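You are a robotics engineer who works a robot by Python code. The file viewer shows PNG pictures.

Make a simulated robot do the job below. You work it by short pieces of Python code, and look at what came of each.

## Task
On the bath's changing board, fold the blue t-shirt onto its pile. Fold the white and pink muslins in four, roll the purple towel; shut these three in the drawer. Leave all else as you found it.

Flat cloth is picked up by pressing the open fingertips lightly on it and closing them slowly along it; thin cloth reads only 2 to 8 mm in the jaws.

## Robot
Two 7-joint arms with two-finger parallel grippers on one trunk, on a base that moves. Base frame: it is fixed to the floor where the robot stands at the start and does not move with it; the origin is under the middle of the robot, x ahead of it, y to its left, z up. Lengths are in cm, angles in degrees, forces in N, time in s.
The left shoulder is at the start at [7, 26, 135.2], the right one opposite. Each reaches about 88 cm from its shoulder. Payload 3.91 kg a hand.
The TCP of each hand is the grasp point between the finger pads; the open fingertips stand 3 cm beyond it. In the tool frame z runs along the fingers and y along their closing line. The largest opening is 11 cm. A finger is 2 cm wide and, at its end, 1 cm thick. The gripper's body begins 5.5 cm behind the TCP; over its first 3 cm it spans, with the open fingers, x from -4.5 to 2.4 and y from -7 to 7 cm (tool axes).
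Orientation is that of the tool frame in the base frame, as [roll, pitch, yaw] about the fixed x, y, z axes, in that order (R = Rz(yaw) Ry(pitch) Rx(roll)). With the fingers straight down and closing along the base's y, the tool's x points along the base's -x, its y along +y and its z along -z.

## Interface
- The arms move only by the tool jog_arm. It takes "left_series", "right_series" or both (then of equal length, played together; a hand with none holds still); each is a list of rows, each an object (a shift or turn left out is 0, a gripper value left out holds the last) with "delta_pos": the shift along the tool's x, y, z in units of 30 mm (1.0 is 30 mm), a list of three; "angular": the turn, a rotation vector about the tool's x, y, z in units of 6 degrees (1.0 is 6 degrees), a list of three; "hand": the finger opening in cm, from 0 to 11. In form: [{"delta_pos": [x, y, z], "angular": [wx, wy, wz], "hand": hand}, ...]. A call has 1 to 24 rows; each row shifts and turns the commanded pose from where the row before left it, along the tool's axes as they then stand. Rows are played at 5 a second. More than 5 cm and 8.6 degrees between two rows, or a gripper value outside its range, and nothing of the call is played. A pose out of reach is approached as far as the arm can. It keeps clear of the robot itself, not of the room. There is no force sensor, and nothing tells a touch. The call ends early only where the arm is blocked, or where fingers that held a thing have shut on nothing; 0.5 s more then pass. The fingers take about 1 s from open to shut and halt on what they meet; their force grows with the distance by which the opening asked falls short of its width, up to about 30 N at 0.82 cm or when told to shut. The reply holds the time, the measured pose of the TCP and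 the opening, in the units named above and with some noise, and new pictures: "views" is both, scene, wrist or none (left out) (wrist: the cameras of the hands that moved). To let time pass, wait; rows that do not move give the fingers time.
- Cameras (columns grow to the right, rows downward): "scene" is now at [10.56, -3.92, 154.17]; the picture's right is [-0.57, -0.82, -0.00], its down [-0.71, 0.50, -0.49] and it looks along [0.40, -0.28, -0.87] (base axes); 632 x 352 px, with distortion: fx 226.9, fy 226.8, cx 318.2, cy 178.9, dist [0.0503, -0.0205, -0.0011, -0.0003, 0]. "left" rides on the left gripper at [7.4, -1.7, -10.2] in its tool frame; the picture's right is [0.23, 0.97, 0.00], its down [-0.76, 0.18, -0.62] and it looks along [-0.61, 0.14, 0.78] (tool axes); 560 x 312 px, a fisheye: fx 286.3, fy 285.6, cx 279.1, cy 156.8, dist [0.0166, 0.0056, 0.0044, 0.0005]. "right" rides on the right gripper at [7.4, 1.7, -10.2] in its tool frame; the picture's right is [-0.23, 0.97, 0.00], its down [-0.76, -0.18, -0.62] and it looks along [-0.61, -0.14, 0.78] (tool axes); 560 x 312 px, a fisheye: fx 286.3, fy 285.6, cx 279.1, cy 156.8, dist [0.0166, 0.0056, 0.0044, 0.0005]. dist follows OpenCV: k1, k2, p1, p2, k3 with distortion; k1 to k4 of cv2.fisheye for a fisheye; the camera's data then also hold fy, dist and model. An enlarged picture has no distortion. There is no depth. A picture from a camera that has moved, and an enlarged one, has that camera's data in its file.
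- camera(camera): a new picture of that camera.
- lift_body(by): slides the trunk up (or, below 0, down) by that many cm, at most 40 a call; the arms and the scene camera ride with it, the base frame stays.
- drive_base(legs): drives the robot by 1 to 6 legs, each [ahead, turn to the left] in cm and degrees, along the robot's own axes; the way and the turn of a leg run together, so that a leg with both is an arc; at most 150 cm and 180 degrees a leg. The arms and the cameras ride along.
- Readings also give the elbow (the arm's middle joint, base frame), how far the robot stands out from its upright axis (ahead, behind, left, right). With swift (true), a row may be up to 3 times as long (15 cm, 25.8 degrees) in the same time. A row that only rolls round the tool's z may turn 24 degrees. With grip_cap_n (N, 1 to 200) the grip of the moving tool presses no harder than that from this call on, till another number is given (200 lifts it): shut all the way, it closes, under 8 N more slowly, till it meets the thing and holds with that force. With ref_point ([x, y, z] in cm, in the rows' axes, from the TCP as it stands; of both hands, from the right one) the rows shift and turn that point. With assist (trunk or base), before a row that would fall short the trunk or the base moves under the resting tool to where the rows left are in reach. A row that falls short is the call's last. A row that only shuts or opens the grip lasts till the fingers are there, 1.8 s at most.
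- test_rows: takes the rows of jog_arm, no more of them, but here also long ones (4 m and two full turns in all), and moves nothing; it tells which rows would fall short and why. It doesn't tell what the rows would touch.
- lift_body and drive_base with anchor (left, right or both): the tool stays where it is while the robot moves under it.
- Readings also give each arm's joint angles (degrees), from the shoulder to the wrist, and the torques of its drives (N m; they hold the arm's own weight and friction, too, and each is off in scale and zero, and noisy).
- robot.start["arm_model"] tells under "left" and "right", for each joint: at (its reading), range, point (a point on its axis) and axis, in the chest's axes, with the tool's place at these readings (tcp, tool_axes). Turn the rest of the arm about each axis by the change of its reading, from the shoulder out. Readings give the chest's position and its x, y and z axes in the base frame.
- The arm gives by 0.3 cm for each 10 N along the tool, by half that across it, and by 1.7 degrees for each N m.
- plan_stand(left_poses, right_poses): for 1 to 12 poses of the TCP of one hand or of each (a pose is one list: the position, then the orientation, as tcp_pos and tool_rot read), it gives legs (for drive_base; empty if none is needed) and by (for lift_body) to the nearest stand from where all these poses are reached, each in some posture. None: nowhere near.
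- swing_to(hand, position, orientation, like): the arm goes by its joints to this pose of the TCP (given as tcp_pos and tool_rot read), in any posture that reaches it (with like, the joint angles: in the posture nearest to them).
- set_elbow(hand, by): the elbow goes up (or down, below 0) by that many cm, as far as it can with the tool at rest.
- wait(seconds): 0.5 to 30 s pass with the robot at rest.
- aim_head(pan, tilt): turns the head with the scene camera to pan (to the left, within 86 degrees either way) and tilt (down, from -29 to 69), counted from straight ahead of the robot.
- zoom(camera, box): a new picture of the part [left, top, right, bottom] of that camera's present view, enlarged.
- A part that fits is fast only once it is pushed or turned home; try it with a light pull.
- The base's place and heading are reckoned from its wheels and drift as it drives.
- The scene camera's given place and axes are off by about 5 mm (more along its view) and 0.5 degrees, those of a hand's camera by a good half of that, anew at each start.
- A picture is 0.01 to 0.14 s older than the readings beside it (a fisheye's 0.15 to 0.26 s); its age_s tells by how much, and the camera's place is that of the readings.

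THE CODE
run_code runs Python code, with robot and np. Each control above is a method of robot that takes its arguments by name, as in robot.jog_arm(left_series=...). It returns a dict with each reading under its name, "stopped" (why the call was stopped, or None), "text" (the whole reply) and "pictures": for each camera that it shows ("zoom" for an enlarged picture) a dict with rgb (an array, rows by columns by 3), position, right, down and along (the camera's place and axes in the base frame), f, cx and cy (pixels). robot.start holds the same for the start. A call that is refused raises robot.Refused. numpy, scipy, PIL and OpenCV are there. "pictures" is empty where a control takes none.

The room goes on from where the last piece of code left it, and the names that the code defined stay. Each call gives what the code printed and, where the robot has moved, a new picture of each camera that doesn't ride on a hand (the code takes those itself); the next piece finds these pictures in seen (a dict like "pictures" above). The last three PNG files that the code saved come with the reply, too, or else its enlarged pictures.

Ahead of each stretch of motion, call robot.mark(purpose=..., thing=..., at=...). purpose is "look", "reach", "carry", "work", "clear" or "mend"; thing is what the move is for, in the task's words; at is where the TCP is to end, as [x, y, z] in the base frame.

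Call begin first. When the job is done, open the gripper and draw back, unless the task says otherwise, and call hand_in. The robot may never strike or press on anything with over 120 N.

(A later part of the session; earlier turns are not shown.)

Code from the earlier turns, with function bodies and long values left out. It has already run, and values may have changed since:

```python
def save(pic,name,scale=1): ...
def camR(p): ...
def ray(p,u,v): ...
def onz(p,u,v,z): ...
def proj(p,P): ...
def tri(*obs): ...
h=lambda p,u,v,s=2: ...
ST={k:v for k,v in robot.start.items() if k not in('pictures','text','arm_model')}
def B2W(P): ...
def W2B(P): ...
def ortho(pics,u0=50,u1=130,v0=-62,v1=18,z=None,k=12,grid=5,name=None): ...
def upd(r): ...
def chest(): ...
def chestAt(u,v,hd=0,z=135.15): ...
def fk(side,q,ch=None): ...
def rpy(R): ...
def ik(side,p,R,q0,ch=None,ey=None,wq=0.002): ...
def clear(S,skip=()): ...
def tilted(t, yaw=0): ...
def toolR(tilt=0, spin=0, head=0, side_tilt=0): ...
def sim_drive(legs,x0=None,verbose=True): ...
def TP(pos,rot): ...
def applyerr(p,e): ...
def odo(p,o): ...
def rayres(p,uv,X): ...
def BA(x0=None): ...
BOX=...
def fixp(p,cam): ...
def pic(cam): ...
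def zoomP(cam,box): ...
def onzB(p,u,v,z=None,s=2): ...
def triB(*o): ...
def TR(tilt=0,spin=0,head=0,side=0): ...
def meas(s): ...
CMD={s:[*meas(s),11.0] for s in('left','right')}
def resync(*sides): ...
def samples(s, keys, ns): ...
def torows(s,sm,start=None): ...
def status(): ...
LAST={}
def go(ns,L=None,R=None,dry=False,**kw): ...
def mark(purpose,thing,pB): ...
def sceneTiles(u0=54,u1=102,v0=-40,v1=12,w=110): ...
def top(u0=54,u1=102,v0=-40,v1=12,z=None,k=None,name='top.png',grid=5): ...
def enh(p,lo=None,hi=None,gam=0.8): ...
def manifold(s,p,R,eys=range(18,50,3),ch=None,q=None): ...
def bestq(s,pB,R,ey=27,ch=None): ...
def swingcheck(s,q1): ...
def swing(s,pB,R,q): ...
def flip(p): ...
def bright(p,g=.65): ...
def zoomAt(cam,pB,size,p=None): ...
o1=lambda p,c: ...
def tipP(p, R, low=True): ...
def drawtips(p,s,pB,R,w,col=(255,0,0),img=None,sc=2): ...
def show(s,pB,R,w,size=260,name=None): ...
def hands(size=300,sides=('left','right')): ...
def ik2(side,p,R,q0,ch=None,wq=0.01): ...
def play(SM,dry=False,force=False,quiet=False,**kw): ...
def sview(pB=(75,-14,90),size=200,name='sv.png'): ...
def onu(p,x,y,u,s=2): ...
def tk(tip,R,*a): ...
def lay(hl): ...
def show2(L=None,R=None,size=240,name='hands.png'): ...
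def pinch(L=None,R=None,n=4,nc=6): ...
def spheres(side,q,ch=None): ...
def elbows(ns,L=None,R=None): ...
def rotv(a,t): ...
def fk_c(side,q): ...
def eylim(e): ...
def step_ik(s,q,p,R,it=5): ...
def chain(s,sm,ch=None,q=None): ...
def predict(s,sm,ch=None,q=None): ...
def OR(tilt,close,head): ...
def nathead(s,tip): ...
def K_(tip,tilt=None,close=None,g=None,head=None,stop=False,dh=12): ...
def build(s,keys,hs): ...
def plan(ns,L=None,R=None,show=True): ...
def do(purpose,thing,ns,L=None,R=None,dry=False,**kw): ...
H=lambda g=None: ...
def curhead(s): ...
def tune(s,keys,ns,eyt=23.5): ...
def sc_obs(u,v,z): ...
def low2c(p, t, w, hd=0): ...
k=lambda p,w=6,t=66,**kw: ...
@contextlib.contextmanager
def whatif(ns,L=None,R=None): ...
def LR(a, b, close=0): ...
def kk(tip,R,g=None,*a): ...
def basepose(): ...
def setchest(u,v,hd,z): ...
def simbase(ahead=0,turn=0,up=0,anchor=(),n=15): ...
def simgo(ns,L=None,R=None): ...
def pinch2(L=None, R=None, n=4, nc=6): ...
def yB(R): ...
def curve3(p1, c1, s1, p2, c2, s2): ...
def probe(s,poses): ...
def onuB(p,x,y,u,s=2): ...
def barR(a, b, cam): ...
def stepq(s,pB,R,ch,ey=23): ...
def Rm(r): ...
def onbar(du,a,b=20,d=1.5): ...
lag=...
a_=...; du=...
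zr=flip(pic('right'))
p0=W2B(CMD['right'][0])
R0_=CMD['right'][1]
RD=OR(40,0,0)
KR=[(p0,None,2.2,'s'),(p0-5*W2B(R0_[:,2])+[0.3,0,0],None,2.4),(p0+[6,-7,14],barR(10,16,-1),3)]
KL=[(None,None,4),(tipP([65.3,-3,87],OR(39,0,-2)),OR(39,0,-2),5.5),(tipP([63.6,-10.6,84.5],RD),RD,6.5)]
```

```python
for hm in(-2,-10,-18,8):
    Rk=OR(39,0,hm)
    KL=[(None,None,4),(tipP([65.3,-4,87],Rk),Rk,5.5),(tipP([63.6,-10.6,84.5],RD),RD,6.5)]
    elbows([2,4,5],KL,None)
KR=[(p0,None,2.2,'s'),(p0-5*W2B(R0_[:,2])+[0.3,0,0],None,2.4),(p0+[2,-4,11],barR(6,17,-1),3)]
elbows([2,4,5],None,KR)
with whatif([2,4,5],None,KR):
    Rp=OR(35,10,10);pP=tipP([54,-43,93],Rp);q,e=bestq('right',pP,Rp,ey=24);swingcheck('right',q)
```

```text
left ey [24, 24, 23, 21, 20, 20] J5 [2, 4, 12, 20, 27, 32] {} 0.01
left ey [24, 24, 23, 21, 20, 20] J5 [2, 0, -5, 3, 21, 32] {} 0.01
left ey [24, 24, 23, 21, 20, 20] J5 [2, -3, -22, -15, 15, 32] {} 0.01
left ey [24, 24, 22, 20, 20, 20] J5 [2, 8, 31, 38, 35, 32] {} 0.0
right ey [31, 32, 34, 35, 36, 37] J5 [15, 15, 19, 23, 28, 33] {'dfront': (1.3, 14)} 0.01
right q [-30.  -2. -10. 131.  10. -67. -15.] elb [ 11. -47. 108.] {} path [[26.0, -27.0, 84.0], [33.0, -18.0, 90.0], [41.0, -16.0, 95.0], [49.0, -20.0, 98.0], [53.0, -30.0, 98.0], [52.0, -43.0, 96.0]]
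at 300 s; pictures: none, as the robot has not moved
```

```python
mark('clear','drawer',pP)
go([2,3,3],R=KR,quiet=True,grip_cap_n=200)
q,e=bestq('right',pP,Rp,ey=24);swingcheck('right',q)
swing('right',pP,Rp,q)
top(36,78,-50,12)
```

```text
L [64.11  0.53 89.93] err [-0.05 -0.04  0.01] 0.3 w 3.36 q [-14, -3, -1, 109, 2, -57, -4] elb [ 21.   1. 105.] {}
R [ 26.1  -26.61  83.65] err [-0.29  0.03 -0.01] 1.0 w 3.01 q [13, 21, -118, 110, 30, -70, -4] elb [ 34. -61. 107.] {}
  t 303.3 chest [ 20.33 -23.47 142.73]
right q [-30.  -2. -10. 131.  11. -66. -16.] elb [ 11. -47. 109.] {} path [[26.0, -27.0, 84.0], [32.0, -18.0, 90.0], [41.0, -16.0, 95.0], [49.0, -20.0, 98.0], [53.0, -30.0, 98.0], [52.0, -43.0, 96.0]]
L [64.11  0.53 89.92] err [-0.05 -0.04  0.  ] 0.3 w 3.36 q [-14, -3, -1, 109, 2, -57, -4] elb [ 21.   1. 105.] {}
R [ 52.33 -43.22  95.98] err [0.03 0.08 0.01] 0.2 w 3.01 q [-30, -2, -10, 131, 11, -66, -16] elb [ 11. -47. 109.] {}
  t 306.7 chest [ 20.32 -23.46 142.71]
at 307 s; pictures: scene, top.png
```

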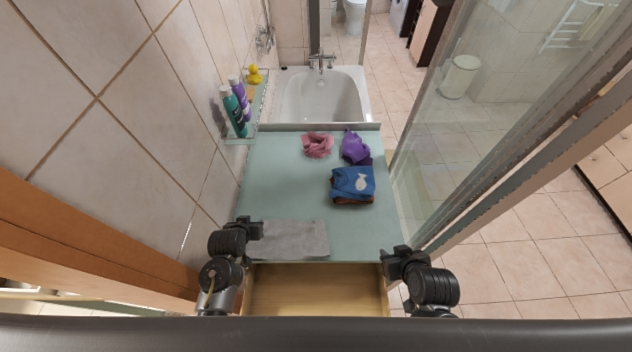

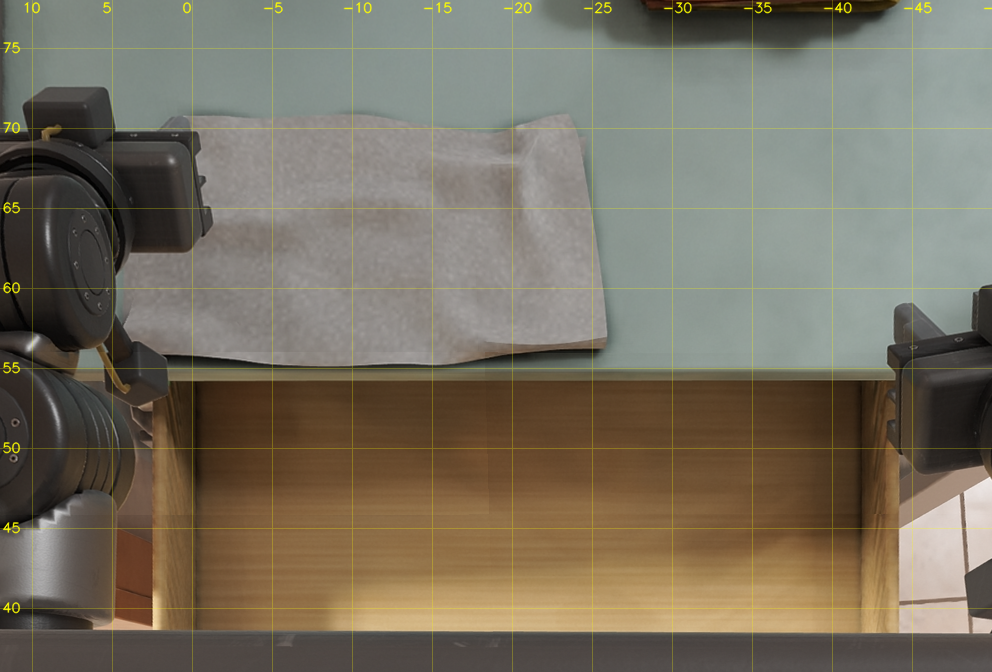

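```python
RD=OR(40,0,0);gL=tipP([63.7,-10.65,79.95],RD)
mark('reach','white muslin',gL)
Rk=OR(39,0,-3)
go([4,4,3,1,9,2],L=[(tipP([65,-5,86.5],Rk),Rk,5.5),(tipP([63.7,-10.3,83],RD),RD,6.5),(gL,RD,6.5,'s'),(None,None,6.5),(None,None,0),(None,None,0)])
hands(300,('left',));_=sview((62,-10,80),130)
```

```text
rows 23 max step 2.0 cm 0.8 deg
  left q [-14, -8, -19, 92, 25, -37, -11] ikerr 0.00 dq 5 maxJ5 29 elb [ 21.  -4. 106.] {}
  test: every row is in reach
L [ 61.75 -10.68  83.09] err [-0.02 -0.03  0.26] 0.1 w 0.85 q [-14, -9, -18, 92, 25, -37, -12] elb [ 21.  -4. 106.] {}
R [ 52.29 -43.26  95.98] err [-0.01  0.04  0.01] 0.2 w 3.01 q [-30, -2, -10, 131, 11, -66, -16] elb [ 11. -47. 109.] {}
  t 313.5 chest [ 20.25 -23.47 142.72]
at 314 s; pictures: scene, hands.png, sv.png
```

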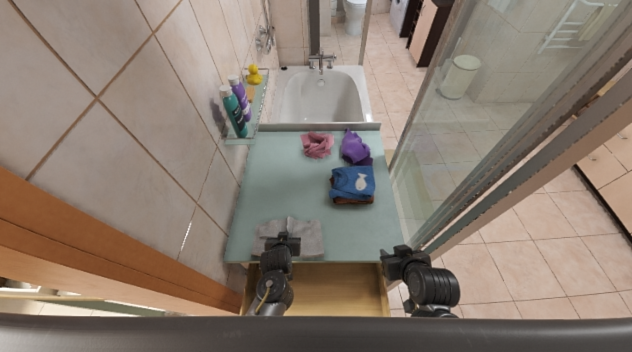

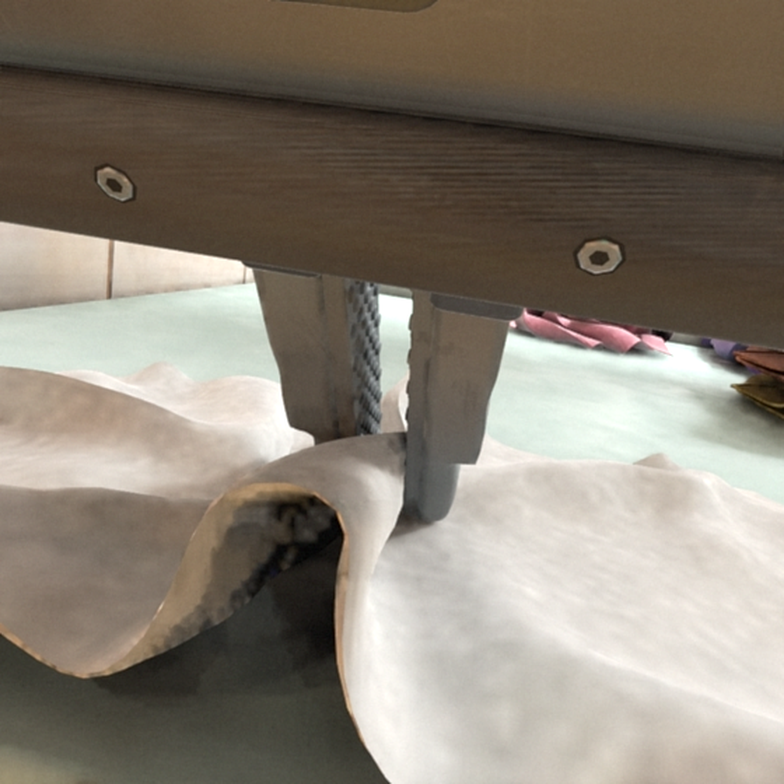

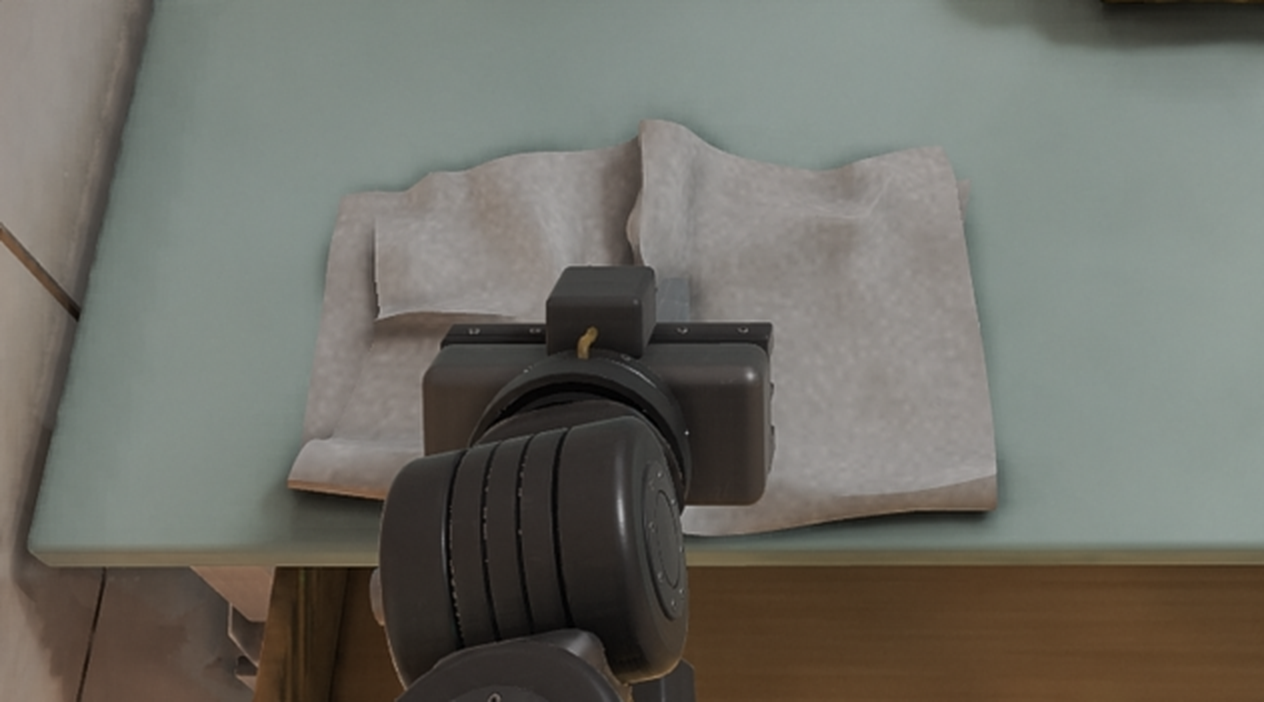

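```python
do('work','white muslin',[5,5],[K_([63.5,-10.3,88],40,0,0,head=0),K_([61,-9.5,96],40,0,0,head=0)])
hands(310,('left',));_=sview((60,-10,88),130)
zr=flip(pic('right'));save(bright(zr,.9),'full.png',2.2)
```

```text
L heads [0, 0]
left ey [20, 20, 20, 20, 20] J5 [26, 31, 39, 51, 69] {} 0.0
rows 10 max step 2.0 cm 0.0 deg
  left q [-11, -7, -36, 125, 76, -57, -54] ikerr 0.00 dq 9 maxJ5 76 elb [ 22.  -4. 106.] {}
  test: every row is in reach
L [59.03 -9.51 98.85] err [-0.04 -0.01 -0.03] 0.2 w 0.81 q [-12, -9, -34, 125, 75, -57, -55] elb [ 22.  -5. 106.] {}
R [ 52.34 -43.23  95.98] err [0.03 0.06 0.01] 0.2 w 3.01 q [-30, -2, -10, 131, 11, -66, -16] elb [ 11. -47. 108.] {}
  t 316.1 chest [ 20.32 -23.44 142.69]
at 317 s; pictures: scene, hands.png, sv.png, full.png
```

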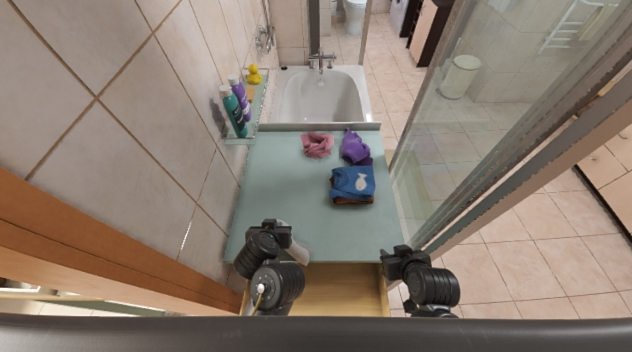

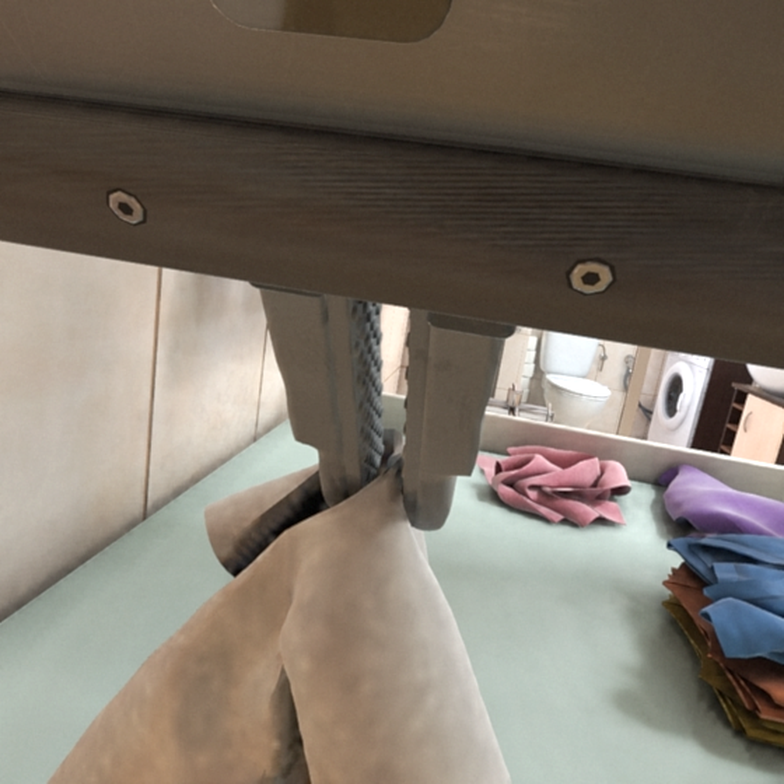

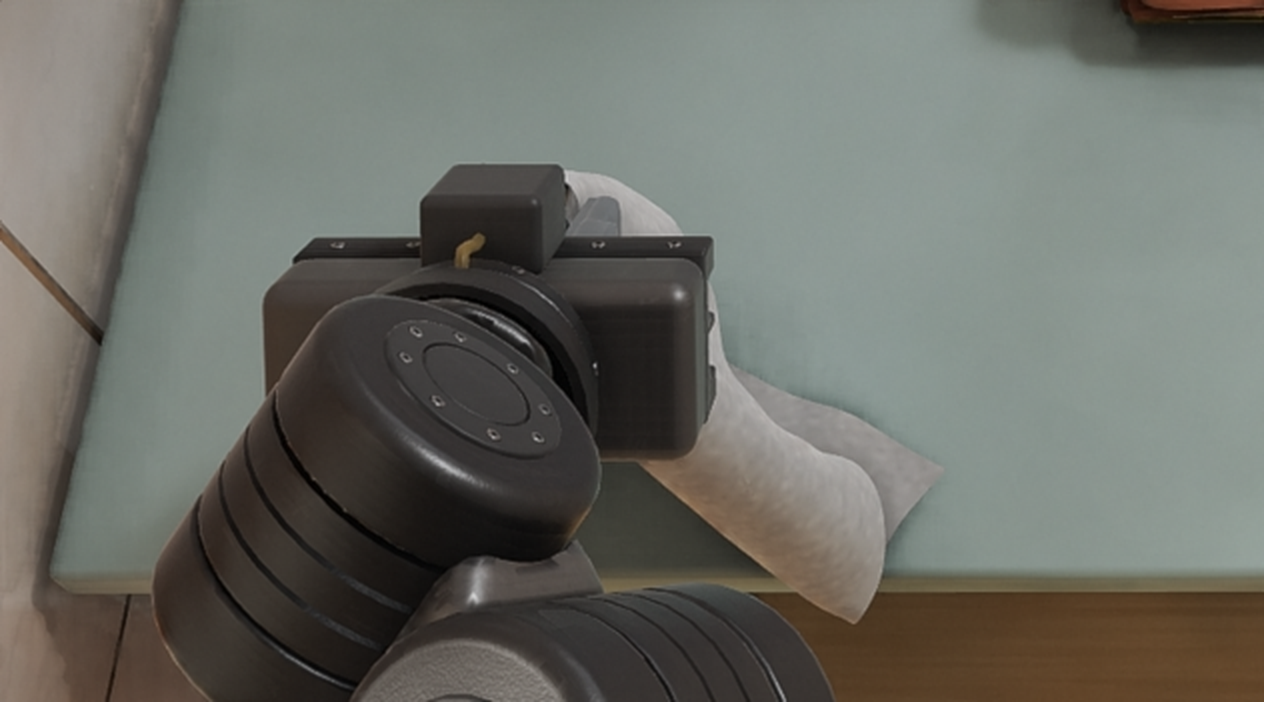

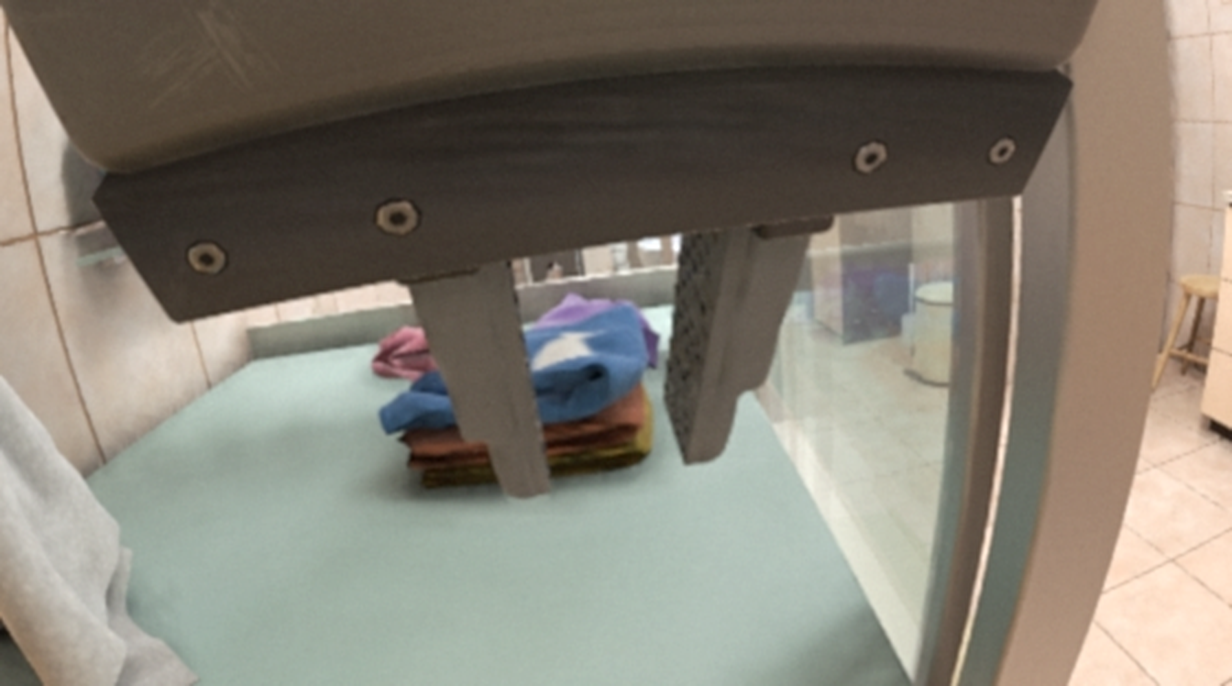

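```python
do('mend','white muslin',[5,3,4,3],[K_([68.5,-9.7,99],40,0,0,head=-4),K_([70,-10,96],40,0,0,head=-3),K_([66,-10.3,91.5],40,0,0,head=-1),K_([65,-10.4,87.5],40,0,0,head=0)])
hands(310,('left',));_=sview((64,-10,84),130)
zr=flip(pic('right'));save(bright(zr,.9),'full.png',2.2)
```

```text
L heads [-4, -3, -1, 0]
left ey [20, 19, 19, 20, 21, 21, 22, 22] J5 [79, 79, 79, 70, 57, 53, 46, 41] {} 0.65
rows 15 max step 2.0 cm 0.7 deg
  left q [-11, -3, -29, 105, 41, -51, -17] ikerr 0.65 dq 12 maxJ5 82 elb [ 23.  -1. 105.] {}
  test: left hand would fall short: row 3, 4, 5 (row 3: the arm would meet the robot's body; short by 0.5 cm and 0.0 degrees; another posture of the arm reaches the last pose; with assist the robot looks for a place from which the rows are in reach)
Traceback (most recent call last):
  File "code141", line 1, in <module>
    do('mend','white muslin',[5,3,4,3],[K_([68.5,-9.7,99],40,0,0,head=-4),K_([70,-10,96],40,0,0,head=-3),K_([66,-10.3,91.5],40,0,0,head=-1),K_([65,-10.4,87.5],40,0,0,head=0)])
    ~~^^^^^^^^^^^^^^^^^^^^^^^^^^^^^^^^^^^^^^^^^^^^^^^^^^^^^^^^^^^^^^^^^^^^^^^^^^^^^^^^^^^^^^^^^^^^^^^^^^^^^^^^^^^^^^^^^^^^^^^^^^^^^^^^^^^^^^^^^^^^^^^^^^^^^^^^^^^^^^^^^^^^^^^^^
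  File "code60", line 79, in do
    return go(ns,L=KL,R=KR,dry=dry,**kw)
  File "code17", line 75, in go
    return play(SM,dry,**kw)
  File "code28", line 33, in play
    if bad and not force: raise RuntimeError('NOT PLAYED')
                          ^^^^^^^^^^^^^^^^^^^^^^^^^^^^^^^^
RuntimeError: NOT PLAYED
at 317 s; pictures: scene
```

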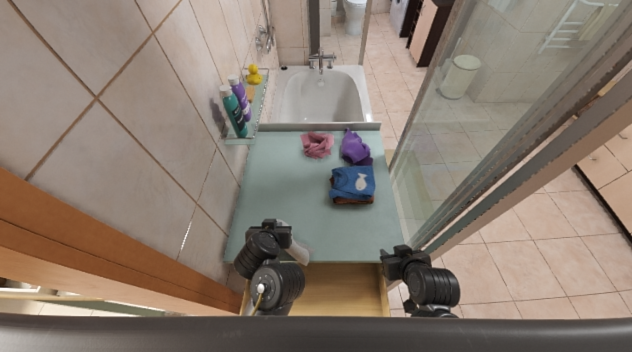

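```python
do('mend','white muslin',[5,3,4,3],[K_([68.5,-9.3,98.5],42,0,0),K_([70,-9.6,96],42,0,0),K_([66,-10,91.5],41,0,0),K_([65,-10.2,87.5],40,0,0,head=-4)])
hands(310,('left',));_=sview((64,-10,84),130)
zr=flip(pic('right'));save(bright(zr,.9),'full.png',2.2)
```

```text
L heads [-9, -8, -8, -4]
left ey [20, 21, 23, 22, 22, 22, 22, 21] J5 [75, 70, 58, 43, 34, 31, 28, 31] {} 0.01
rows 15 max step 2.0 cm 1.8 deg
  left q [-13, -5, -23, 107, 31, -52, -14] ikerr 0.01 dq 8 maxJ5 75 elb [ 21.  -2. 105.] {}
  test: every row is in reach
L [ 63.02 -10.11  90.35] err [-0.05 -0.04 -0.03] 0.2 w 0.81 q [-14, -6, -22, 107, 30, -51, -15] elb [ 21.  -3. 106.] {}
R [ 52.33 -43.24  95.97] err [ 0.03  0.06 -0.  ] 0.2 w 3.01 q [-30, -2, -10, 131, 11, -66, -16] elb [ 11. -47. 108.] {}
  t 320.0 chest [ 20.3  -23.45 142.68]
at 320 s; pictures: scene, hands.png, sv.png, full.png
```

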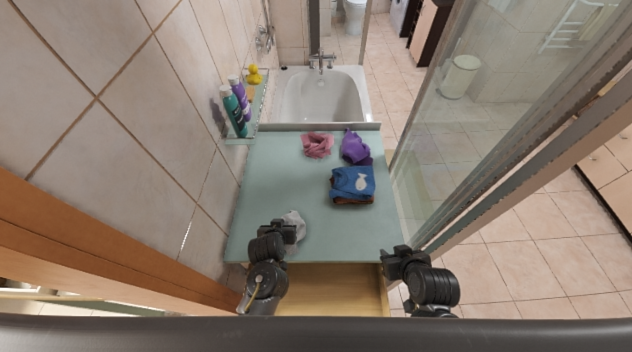

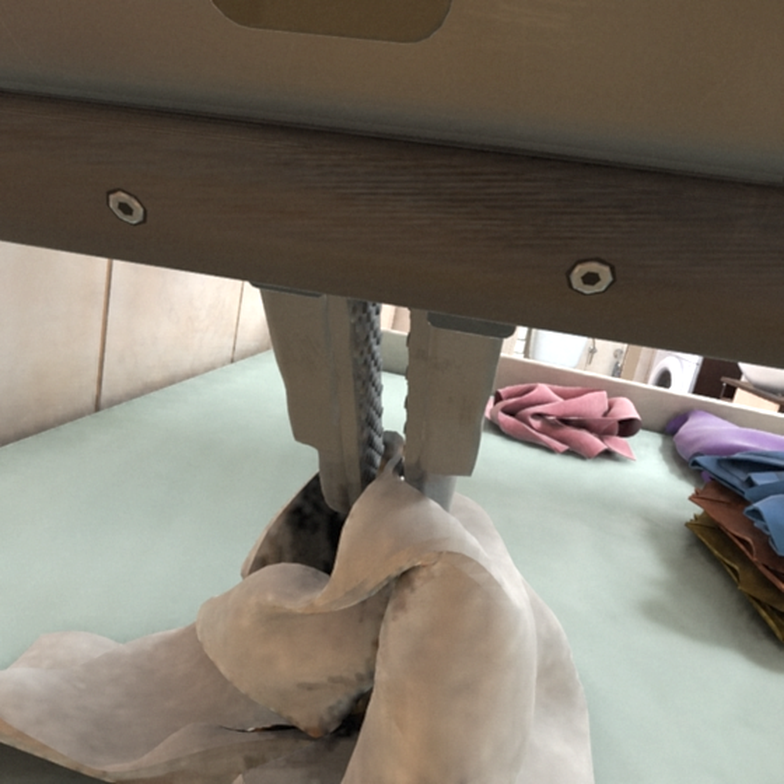

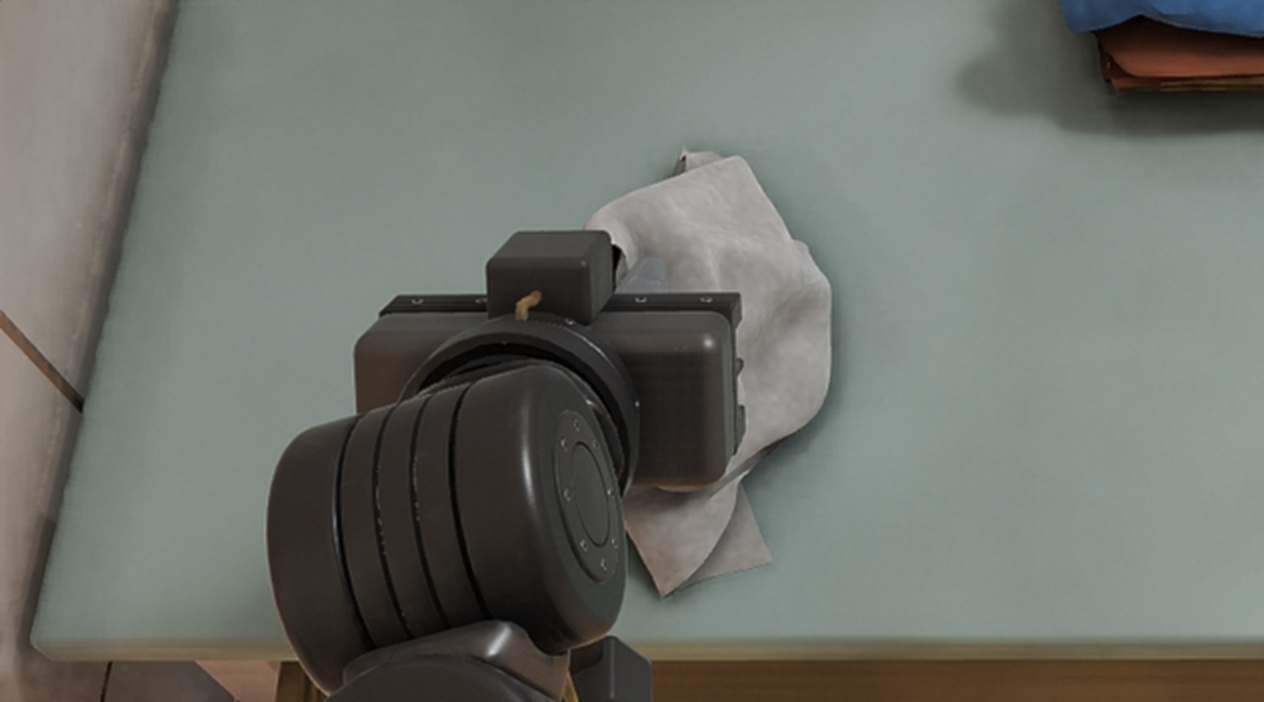

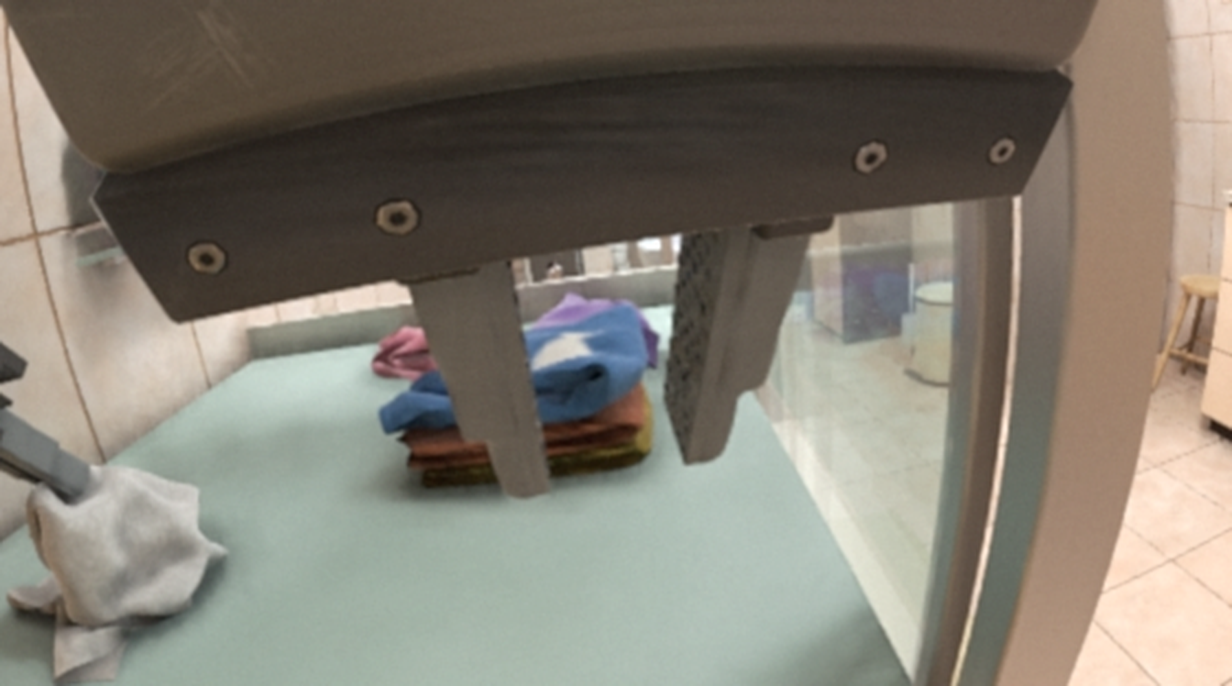

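```python
do('mend','white muslin',[5,2,6],[K_([72,-9,83],40,0,0,head=-6,stop=True),H(3.5),K_([64,0,92],36,0,3.2,head=-2)])
top(52,82,-25,5)
hands(310,('left',))
zr=zoomAt('right',(64,-11,82),150);LAST['right']=zr;save(bright(zr,.9),'full.png',1.6)
```

```text
L heads [-6, -2]
left ey [21, 21, 22, 22, 23, 25, 26] J5 [27, 18, 14, 14, 14, 14, 11] {} 0.0
rows 13 max step 3.5 cm 1.1 deg
  left q [-15, 1, -7, 120, 11, -69, -4] ikerr 0.00 dq 7 maxJ5 27 elb [ 21.   3. 105.] {}
  test: every row is in reach
L [62.25  0.04 94.88] err [ 0.01 -0.02 -0.08] 0.0 w 3.22 q [-15, 1, -7, 120, 10, -69, -4] elb [ 21.   3. 105.] {}
R [ 52.33 -43.24  95.97] err [ 0.03  0.06 -0.  ] 0.2 w 3.01 q [-30, -2, -10, 131, 11, -66, -16] elb [ 11. -47. 108.] {}
  t 324.0 chest [ 20.3  -23.45 142.68]
at 324 s; pictures: scene, top.png, hands.png, full.png
```

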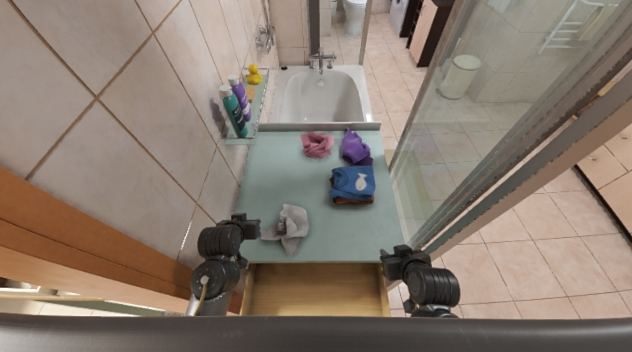

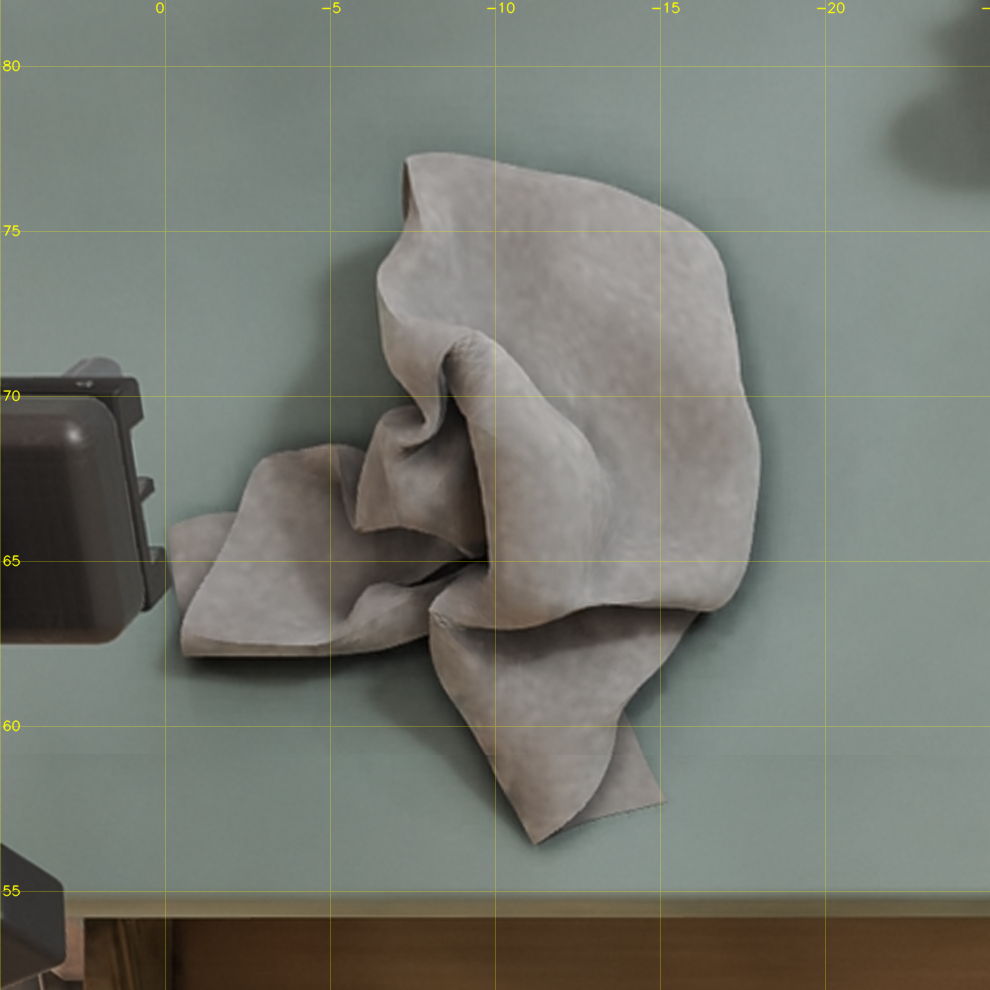

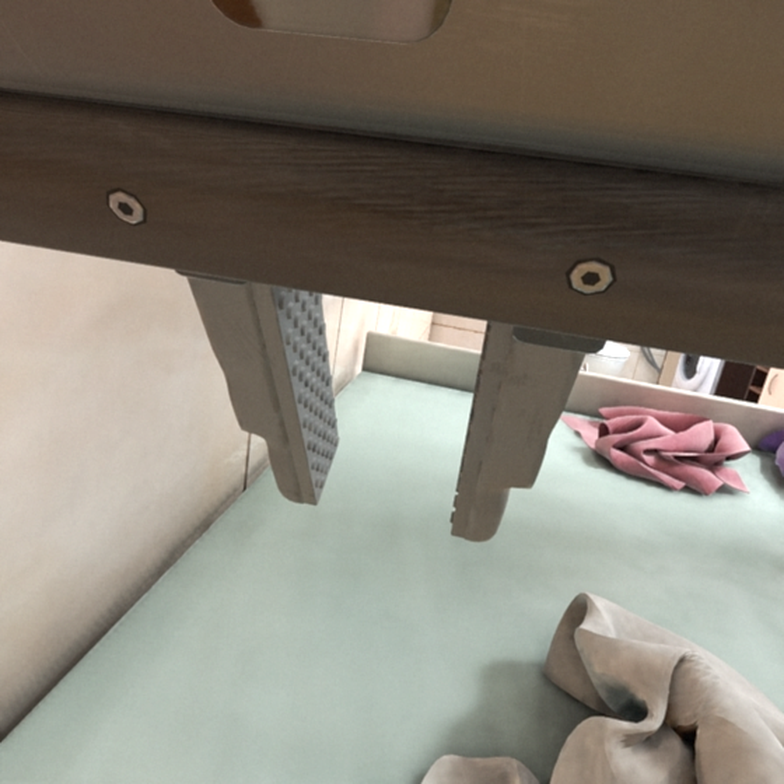

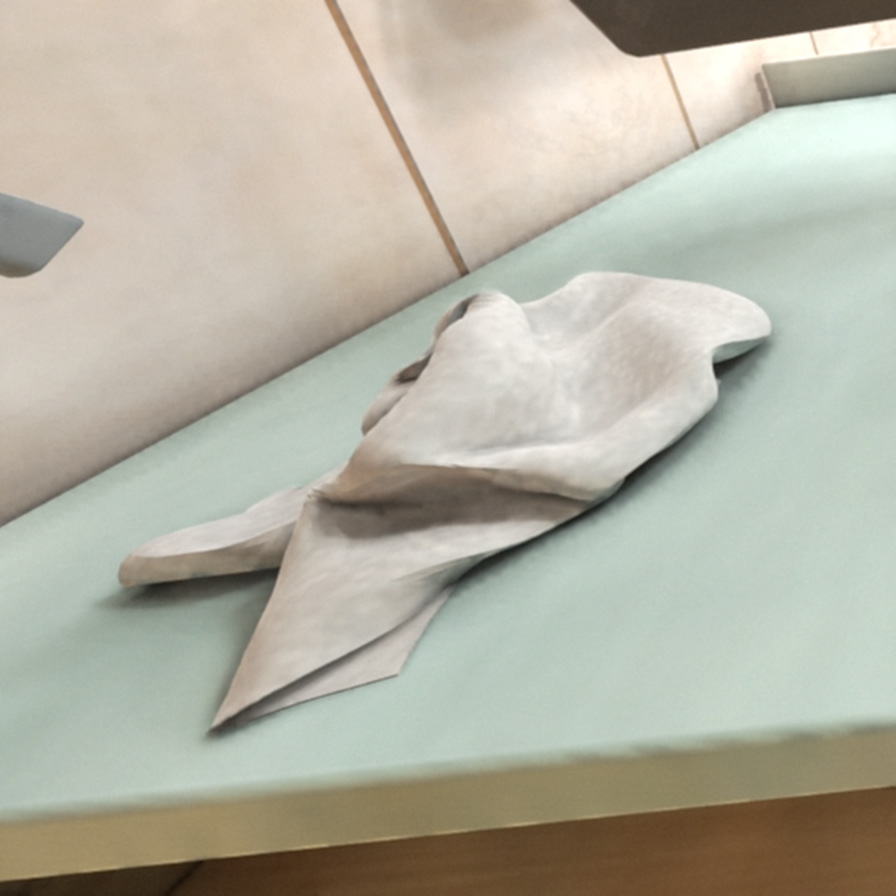

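```python
RLg=OR(35,-14,-14)
do('mend','white muslin',[4,4],[K_([60.5,-7,87],35,-8,2.8),K_([59,-12.7,83],35,-14,2.5,head=-14)])
gL=tipP([59.2,-13.0,79.9],RLg)
show2((gL,RLg,2.4),None,200)
```

```text
L heads [-11, -14]
left ey [26, 25, 24, 23] J5 [12, 13, 15, 18] {} 0.0
rows 8 max step 2.6 cm 2.4 deg
  left q [-19, -3, -23, 105, 19, -51, -15] ikerr 0.00 dq 3 maxJ5 19 elb [ 18.  -1. 106.] {}
  test: every row is in reach
L [ 57.37 -12.34  85.93] err [ 0.04 -0.06 -0.04] 0.5 w 2.6 q [-19, -3, -23, 104, 20, -51, -15] elb [ 18.  -0. 106.] {}
R [ 52.34 -43.26  95.97] err [ 0.03  0.04 -0.  ] 0.2 w 3.01 q [-30, -2, -10, 131, 11, -66, -16] elb [ 11. -47. 108.] {}
  t 326.0 chest [ 20.31 -23.48 142.68]
at 326 s; pictures: scene, hands.png
```

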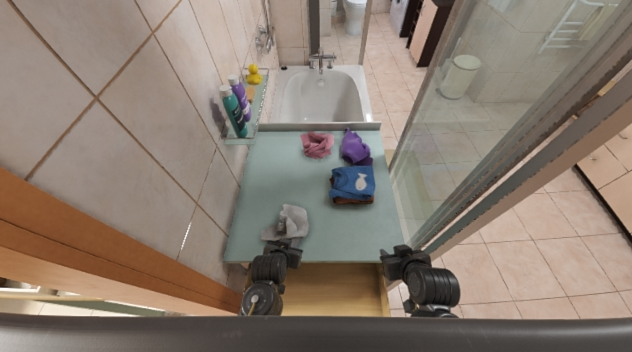

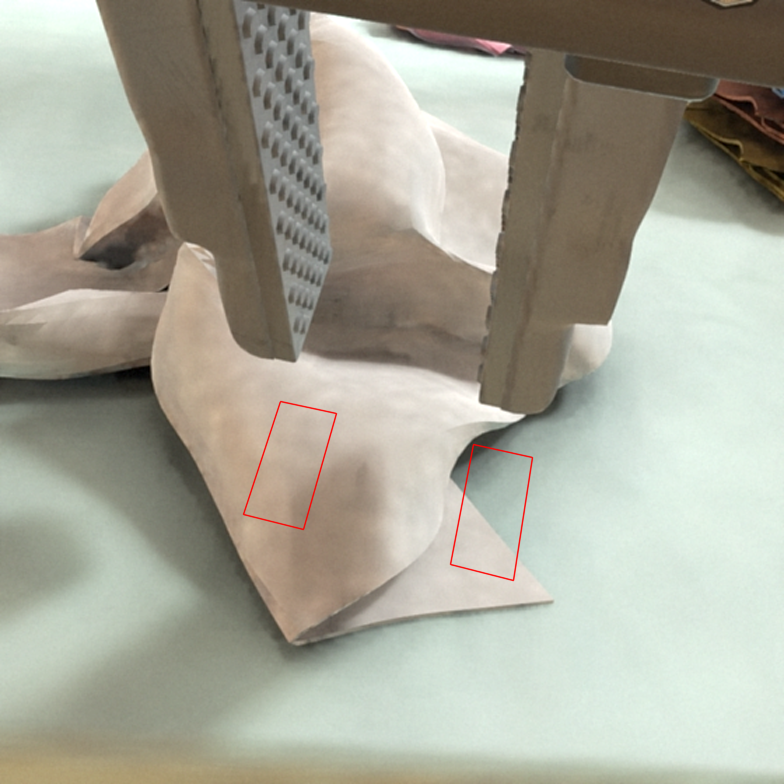

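```python
do('mend','white muslin',[3,2,6,3],[K_([58.8,-14.5,81.8],35,-14,0,head=-14),K_([58.8,-14.5,80.0],35,-14,0,head=-14,stop=True),K_([60.3,-19.5,80.0],35,-16,0,head=-16,stop=True),K_([60.3,-18.3,82.8],35,-16,2.6,head=-16)])
RLg=OR(35,-16,-16);gL=tipP([60.6,-18,79.9],RLg)
show2((gL,RLg,2.6),None,200)
```

```text
L heads [-14, -14, -16, -16]
left ey [23, 22, 22, 21, 20, 20, 20] J5 [20, 21, 19, 20, 23, 24, 26] {} 0.01
rows 14 max step 1.4 cm 0.5 deg
  left q [-15, -7, -29, 99, 27, -49, -19] ikerr 0.01 dq 3 maxJ5 27 elb [ 20.  -3. 106.] {}
  test: every row is in reach
L [ 58.7  -17.92  85.69] err [ 0.06 -0.1  -0.08] 0.3 w 2.58 q [-15, -7, -29, 98, 27, -49, -20] elb [ 20.  -4. 106.] {}
R [ 52.36 -43.25  95.97] err [ 0.05  0.05 -0.  ] 0.2 w 3.01 q [-30, -2, -10, 131, 11, -66, -16] elb [ 11. -47. 108.] {}
  t 329.3 chest [ 20.34 -23.47 142.67]
at 329 s; pictures: scene, hands.png
```

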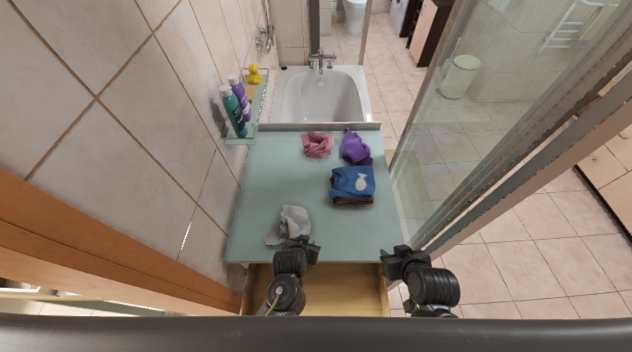

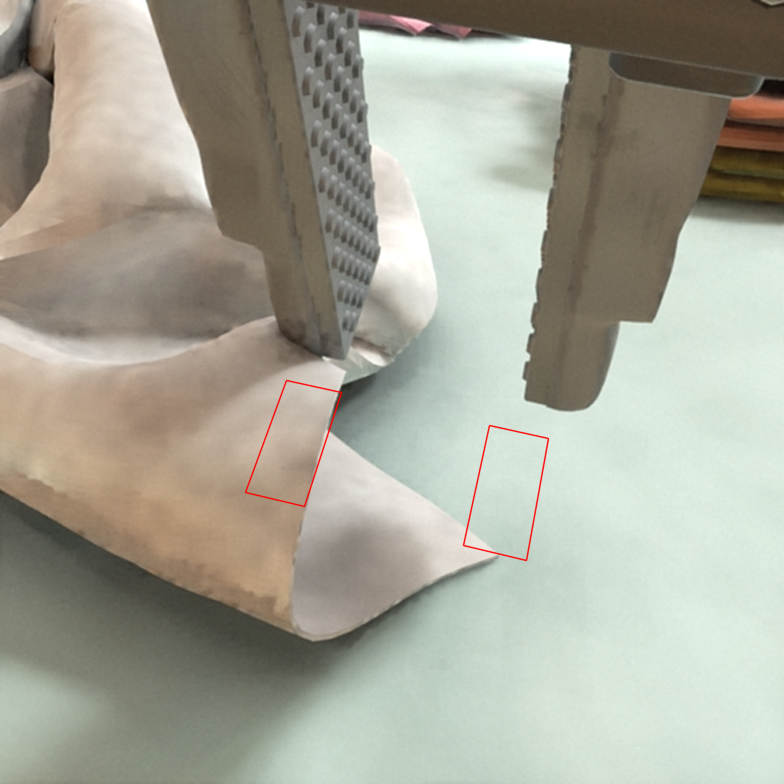

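```python
A=LAST['left']
for nm,x,y,zz in(('corner',497,556,79.85),('E1',340,636,79.85),('E2',330,432,79.85),('arch',295,590,81),('arch2',310,480,81.5),('arch3',345,372,81.5)): print(nm,onzB(A,x,y,zz,1.4).round(1))
RLg=OR(35,-14,-14);gL=tipP([59.9,-17.7,79.9],RLg)
show2((gL,RLg,1.9),None,200)
```

```text
corner [ 59.2 -19.5  79.8]
E1 [ 57.5 -17.1  79.8]
E2 [ 62.3 -16.9  79.8]
arch [ 57.1 -16.5  81. ]
arch2 [ 58.6 -16.5  81.5]
arch3 [ 61.6 -17.   81.5]
at 329 s; pictures: hands.png
```

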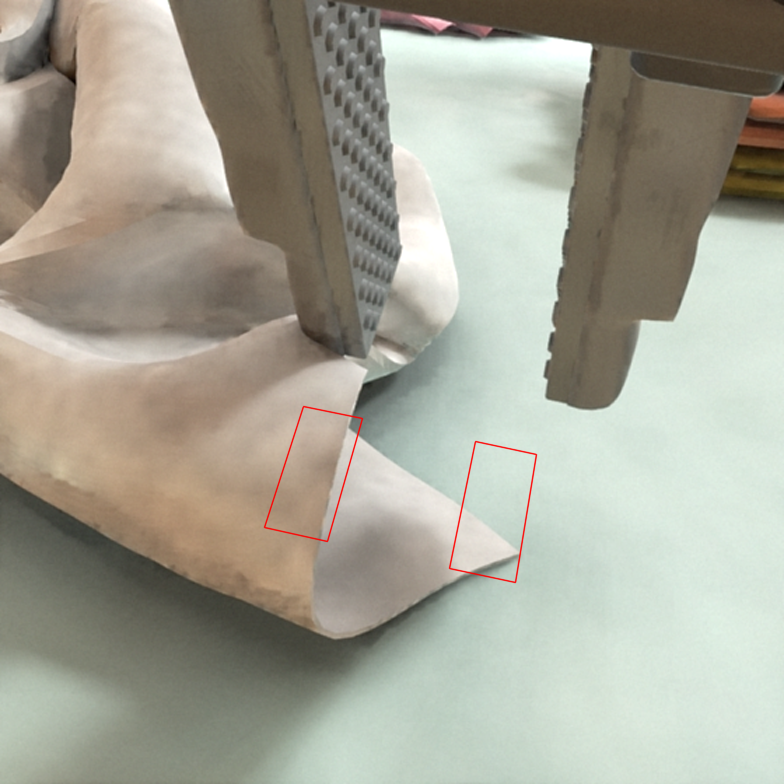

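```python
gL=tipP([60.35,-17.6,79.9],RLg)
mark('mend','white muslin',gL)
go([3,3,2,1,5,2],L=[(tipP([60.1,-19.8,80.7],RLg),RLg,2.0),(tipP([60.35,-17.6,80.5],RLg),RLg,2.0),(gL,RLg,2.0,'s'),(None,None,2.0),(None,None,0),(None,None,0)])
hands(200,('left',))
```

```text
rows 16 max step 1.1 cm 0.9 deg
  left q [-15, -8, -26, 93, 23, -44, -16] ikerr 0.01 dq 3 maxJ5 29 elb [ 20.  -4. 106.] {}
  test: every row is in reach
L [ 58.76 -17.26  83.15] err [ 0.08 -0.08  0.28] 0.5 w 0.16 q [-14, -7, -28, 93, 25, -44, -15] elb [ 21.  -3. 106.] {}
R [ 52.3  -43.25  95.98] err [-0.    0.04  0.01] 0.2 w 3.01 q [-30, -2, -10, 131, 11, -66, -16] elb [ 11. -47. 109.] {}
  t 333.5 chest [ 20.26 -23.47 142.7 ]
at 334 s; pictures: scene, hands.png
```

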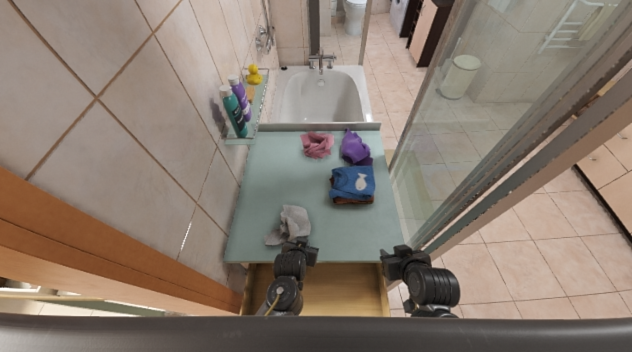

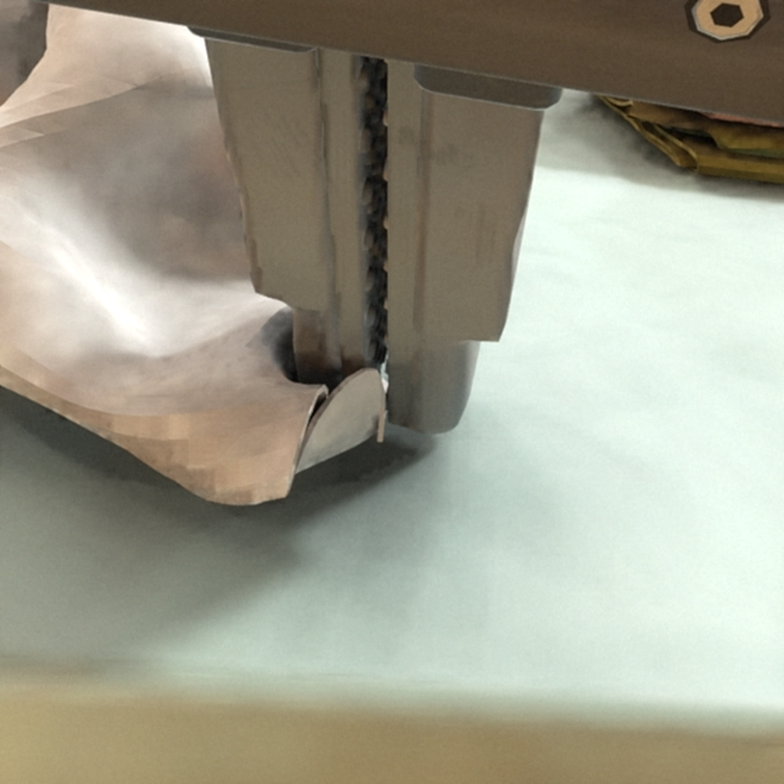

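```python
L=[K_([65,-11,93],50,-14,0),K_([73,-8,108],66,-12,0),K_([80,-7,124],80,-10,0)]
do('mend','white muslin',[6,6,6],L,None,dry=True)
```

```text
L heads [-12, -8, -7]
left ey [21, 23, 25, 26, 26, 25, 25, 24, 24] J5 [24, 22, 20, 19, 20, 21, 22, 22, 22] {} 0.0
rows 18 max step 3.3 cm 2.9 deg
  left q [12, -2, -18, 131, 22, -61, -19] ikerr 0.00 dq 4 maxJ5 24 elb [ 38.  -0. 106.] {}
  test: every row is in reach
at 334 s; pictures: scene
```

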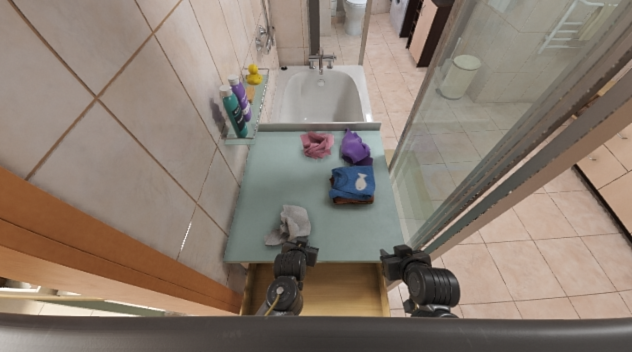

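```python
R=[K_([55.5,-41,93.5],40,15,3.5),K_([59,-35,94.5],48,28,4),K_([63,-28,95],55,38,4,head=38)]
do('mend','white muslin',[6,6,6],L,R)
_=sview((80,-7,100),140)
zr=zoomAt('right',(80,-7,96),220);LAST['right']=zr;save(bright(zr,.9),'hands.png',1.6)
```

```text
L heads [-12, -8, -7]
R heads [13, 22, 38]
left ey [21, 23, 25, 26, 26, 25, 25, 24, 24] J5 [24, 22, 20, 19, 20, 21, 22, 22, 22] {} 0.0
right ey [24, 24, 25, 25, 26, 26, 27, 29, 29] J5 [10, 10, 8, 7, 4, 1, -4, -12, -19] {} 0.01
rows 18 max step 3.3 cm 2.9 deg
  left q [12, -2, -18, 131, 22, -61, -19] ikerr 0.00 dq 4 maxJ5 24 elb [ 38.  -0. 106.] {}
  right q [-13, 7, -21, 116, -21, -45, 7] ikerr 0.01 dq 4 maxJ5 21 elb [ 22. -53. 105.] {}
  test: every row is in reach
L [ 77.19  -6.71 125.39] err [ 0.12 -0.09 -0.02] 0.5 w 0.16 q [12, -4, -18, 131, 23, -61, -21] elb [ 38.  -1. 106.] {}
R [ 61.11 -29.49  97.42] err [ 0.05  0.02 -0.04] 0.2 w 3.91 q [-13, 7, -21, 116, -21, -46, 7] elb [ 22. -53. 105.] {}
  t 337.6 chest [ 20.32 -23.48 142.7 ]
at 340 s; pictures: scene, sv.png, hands.png
```

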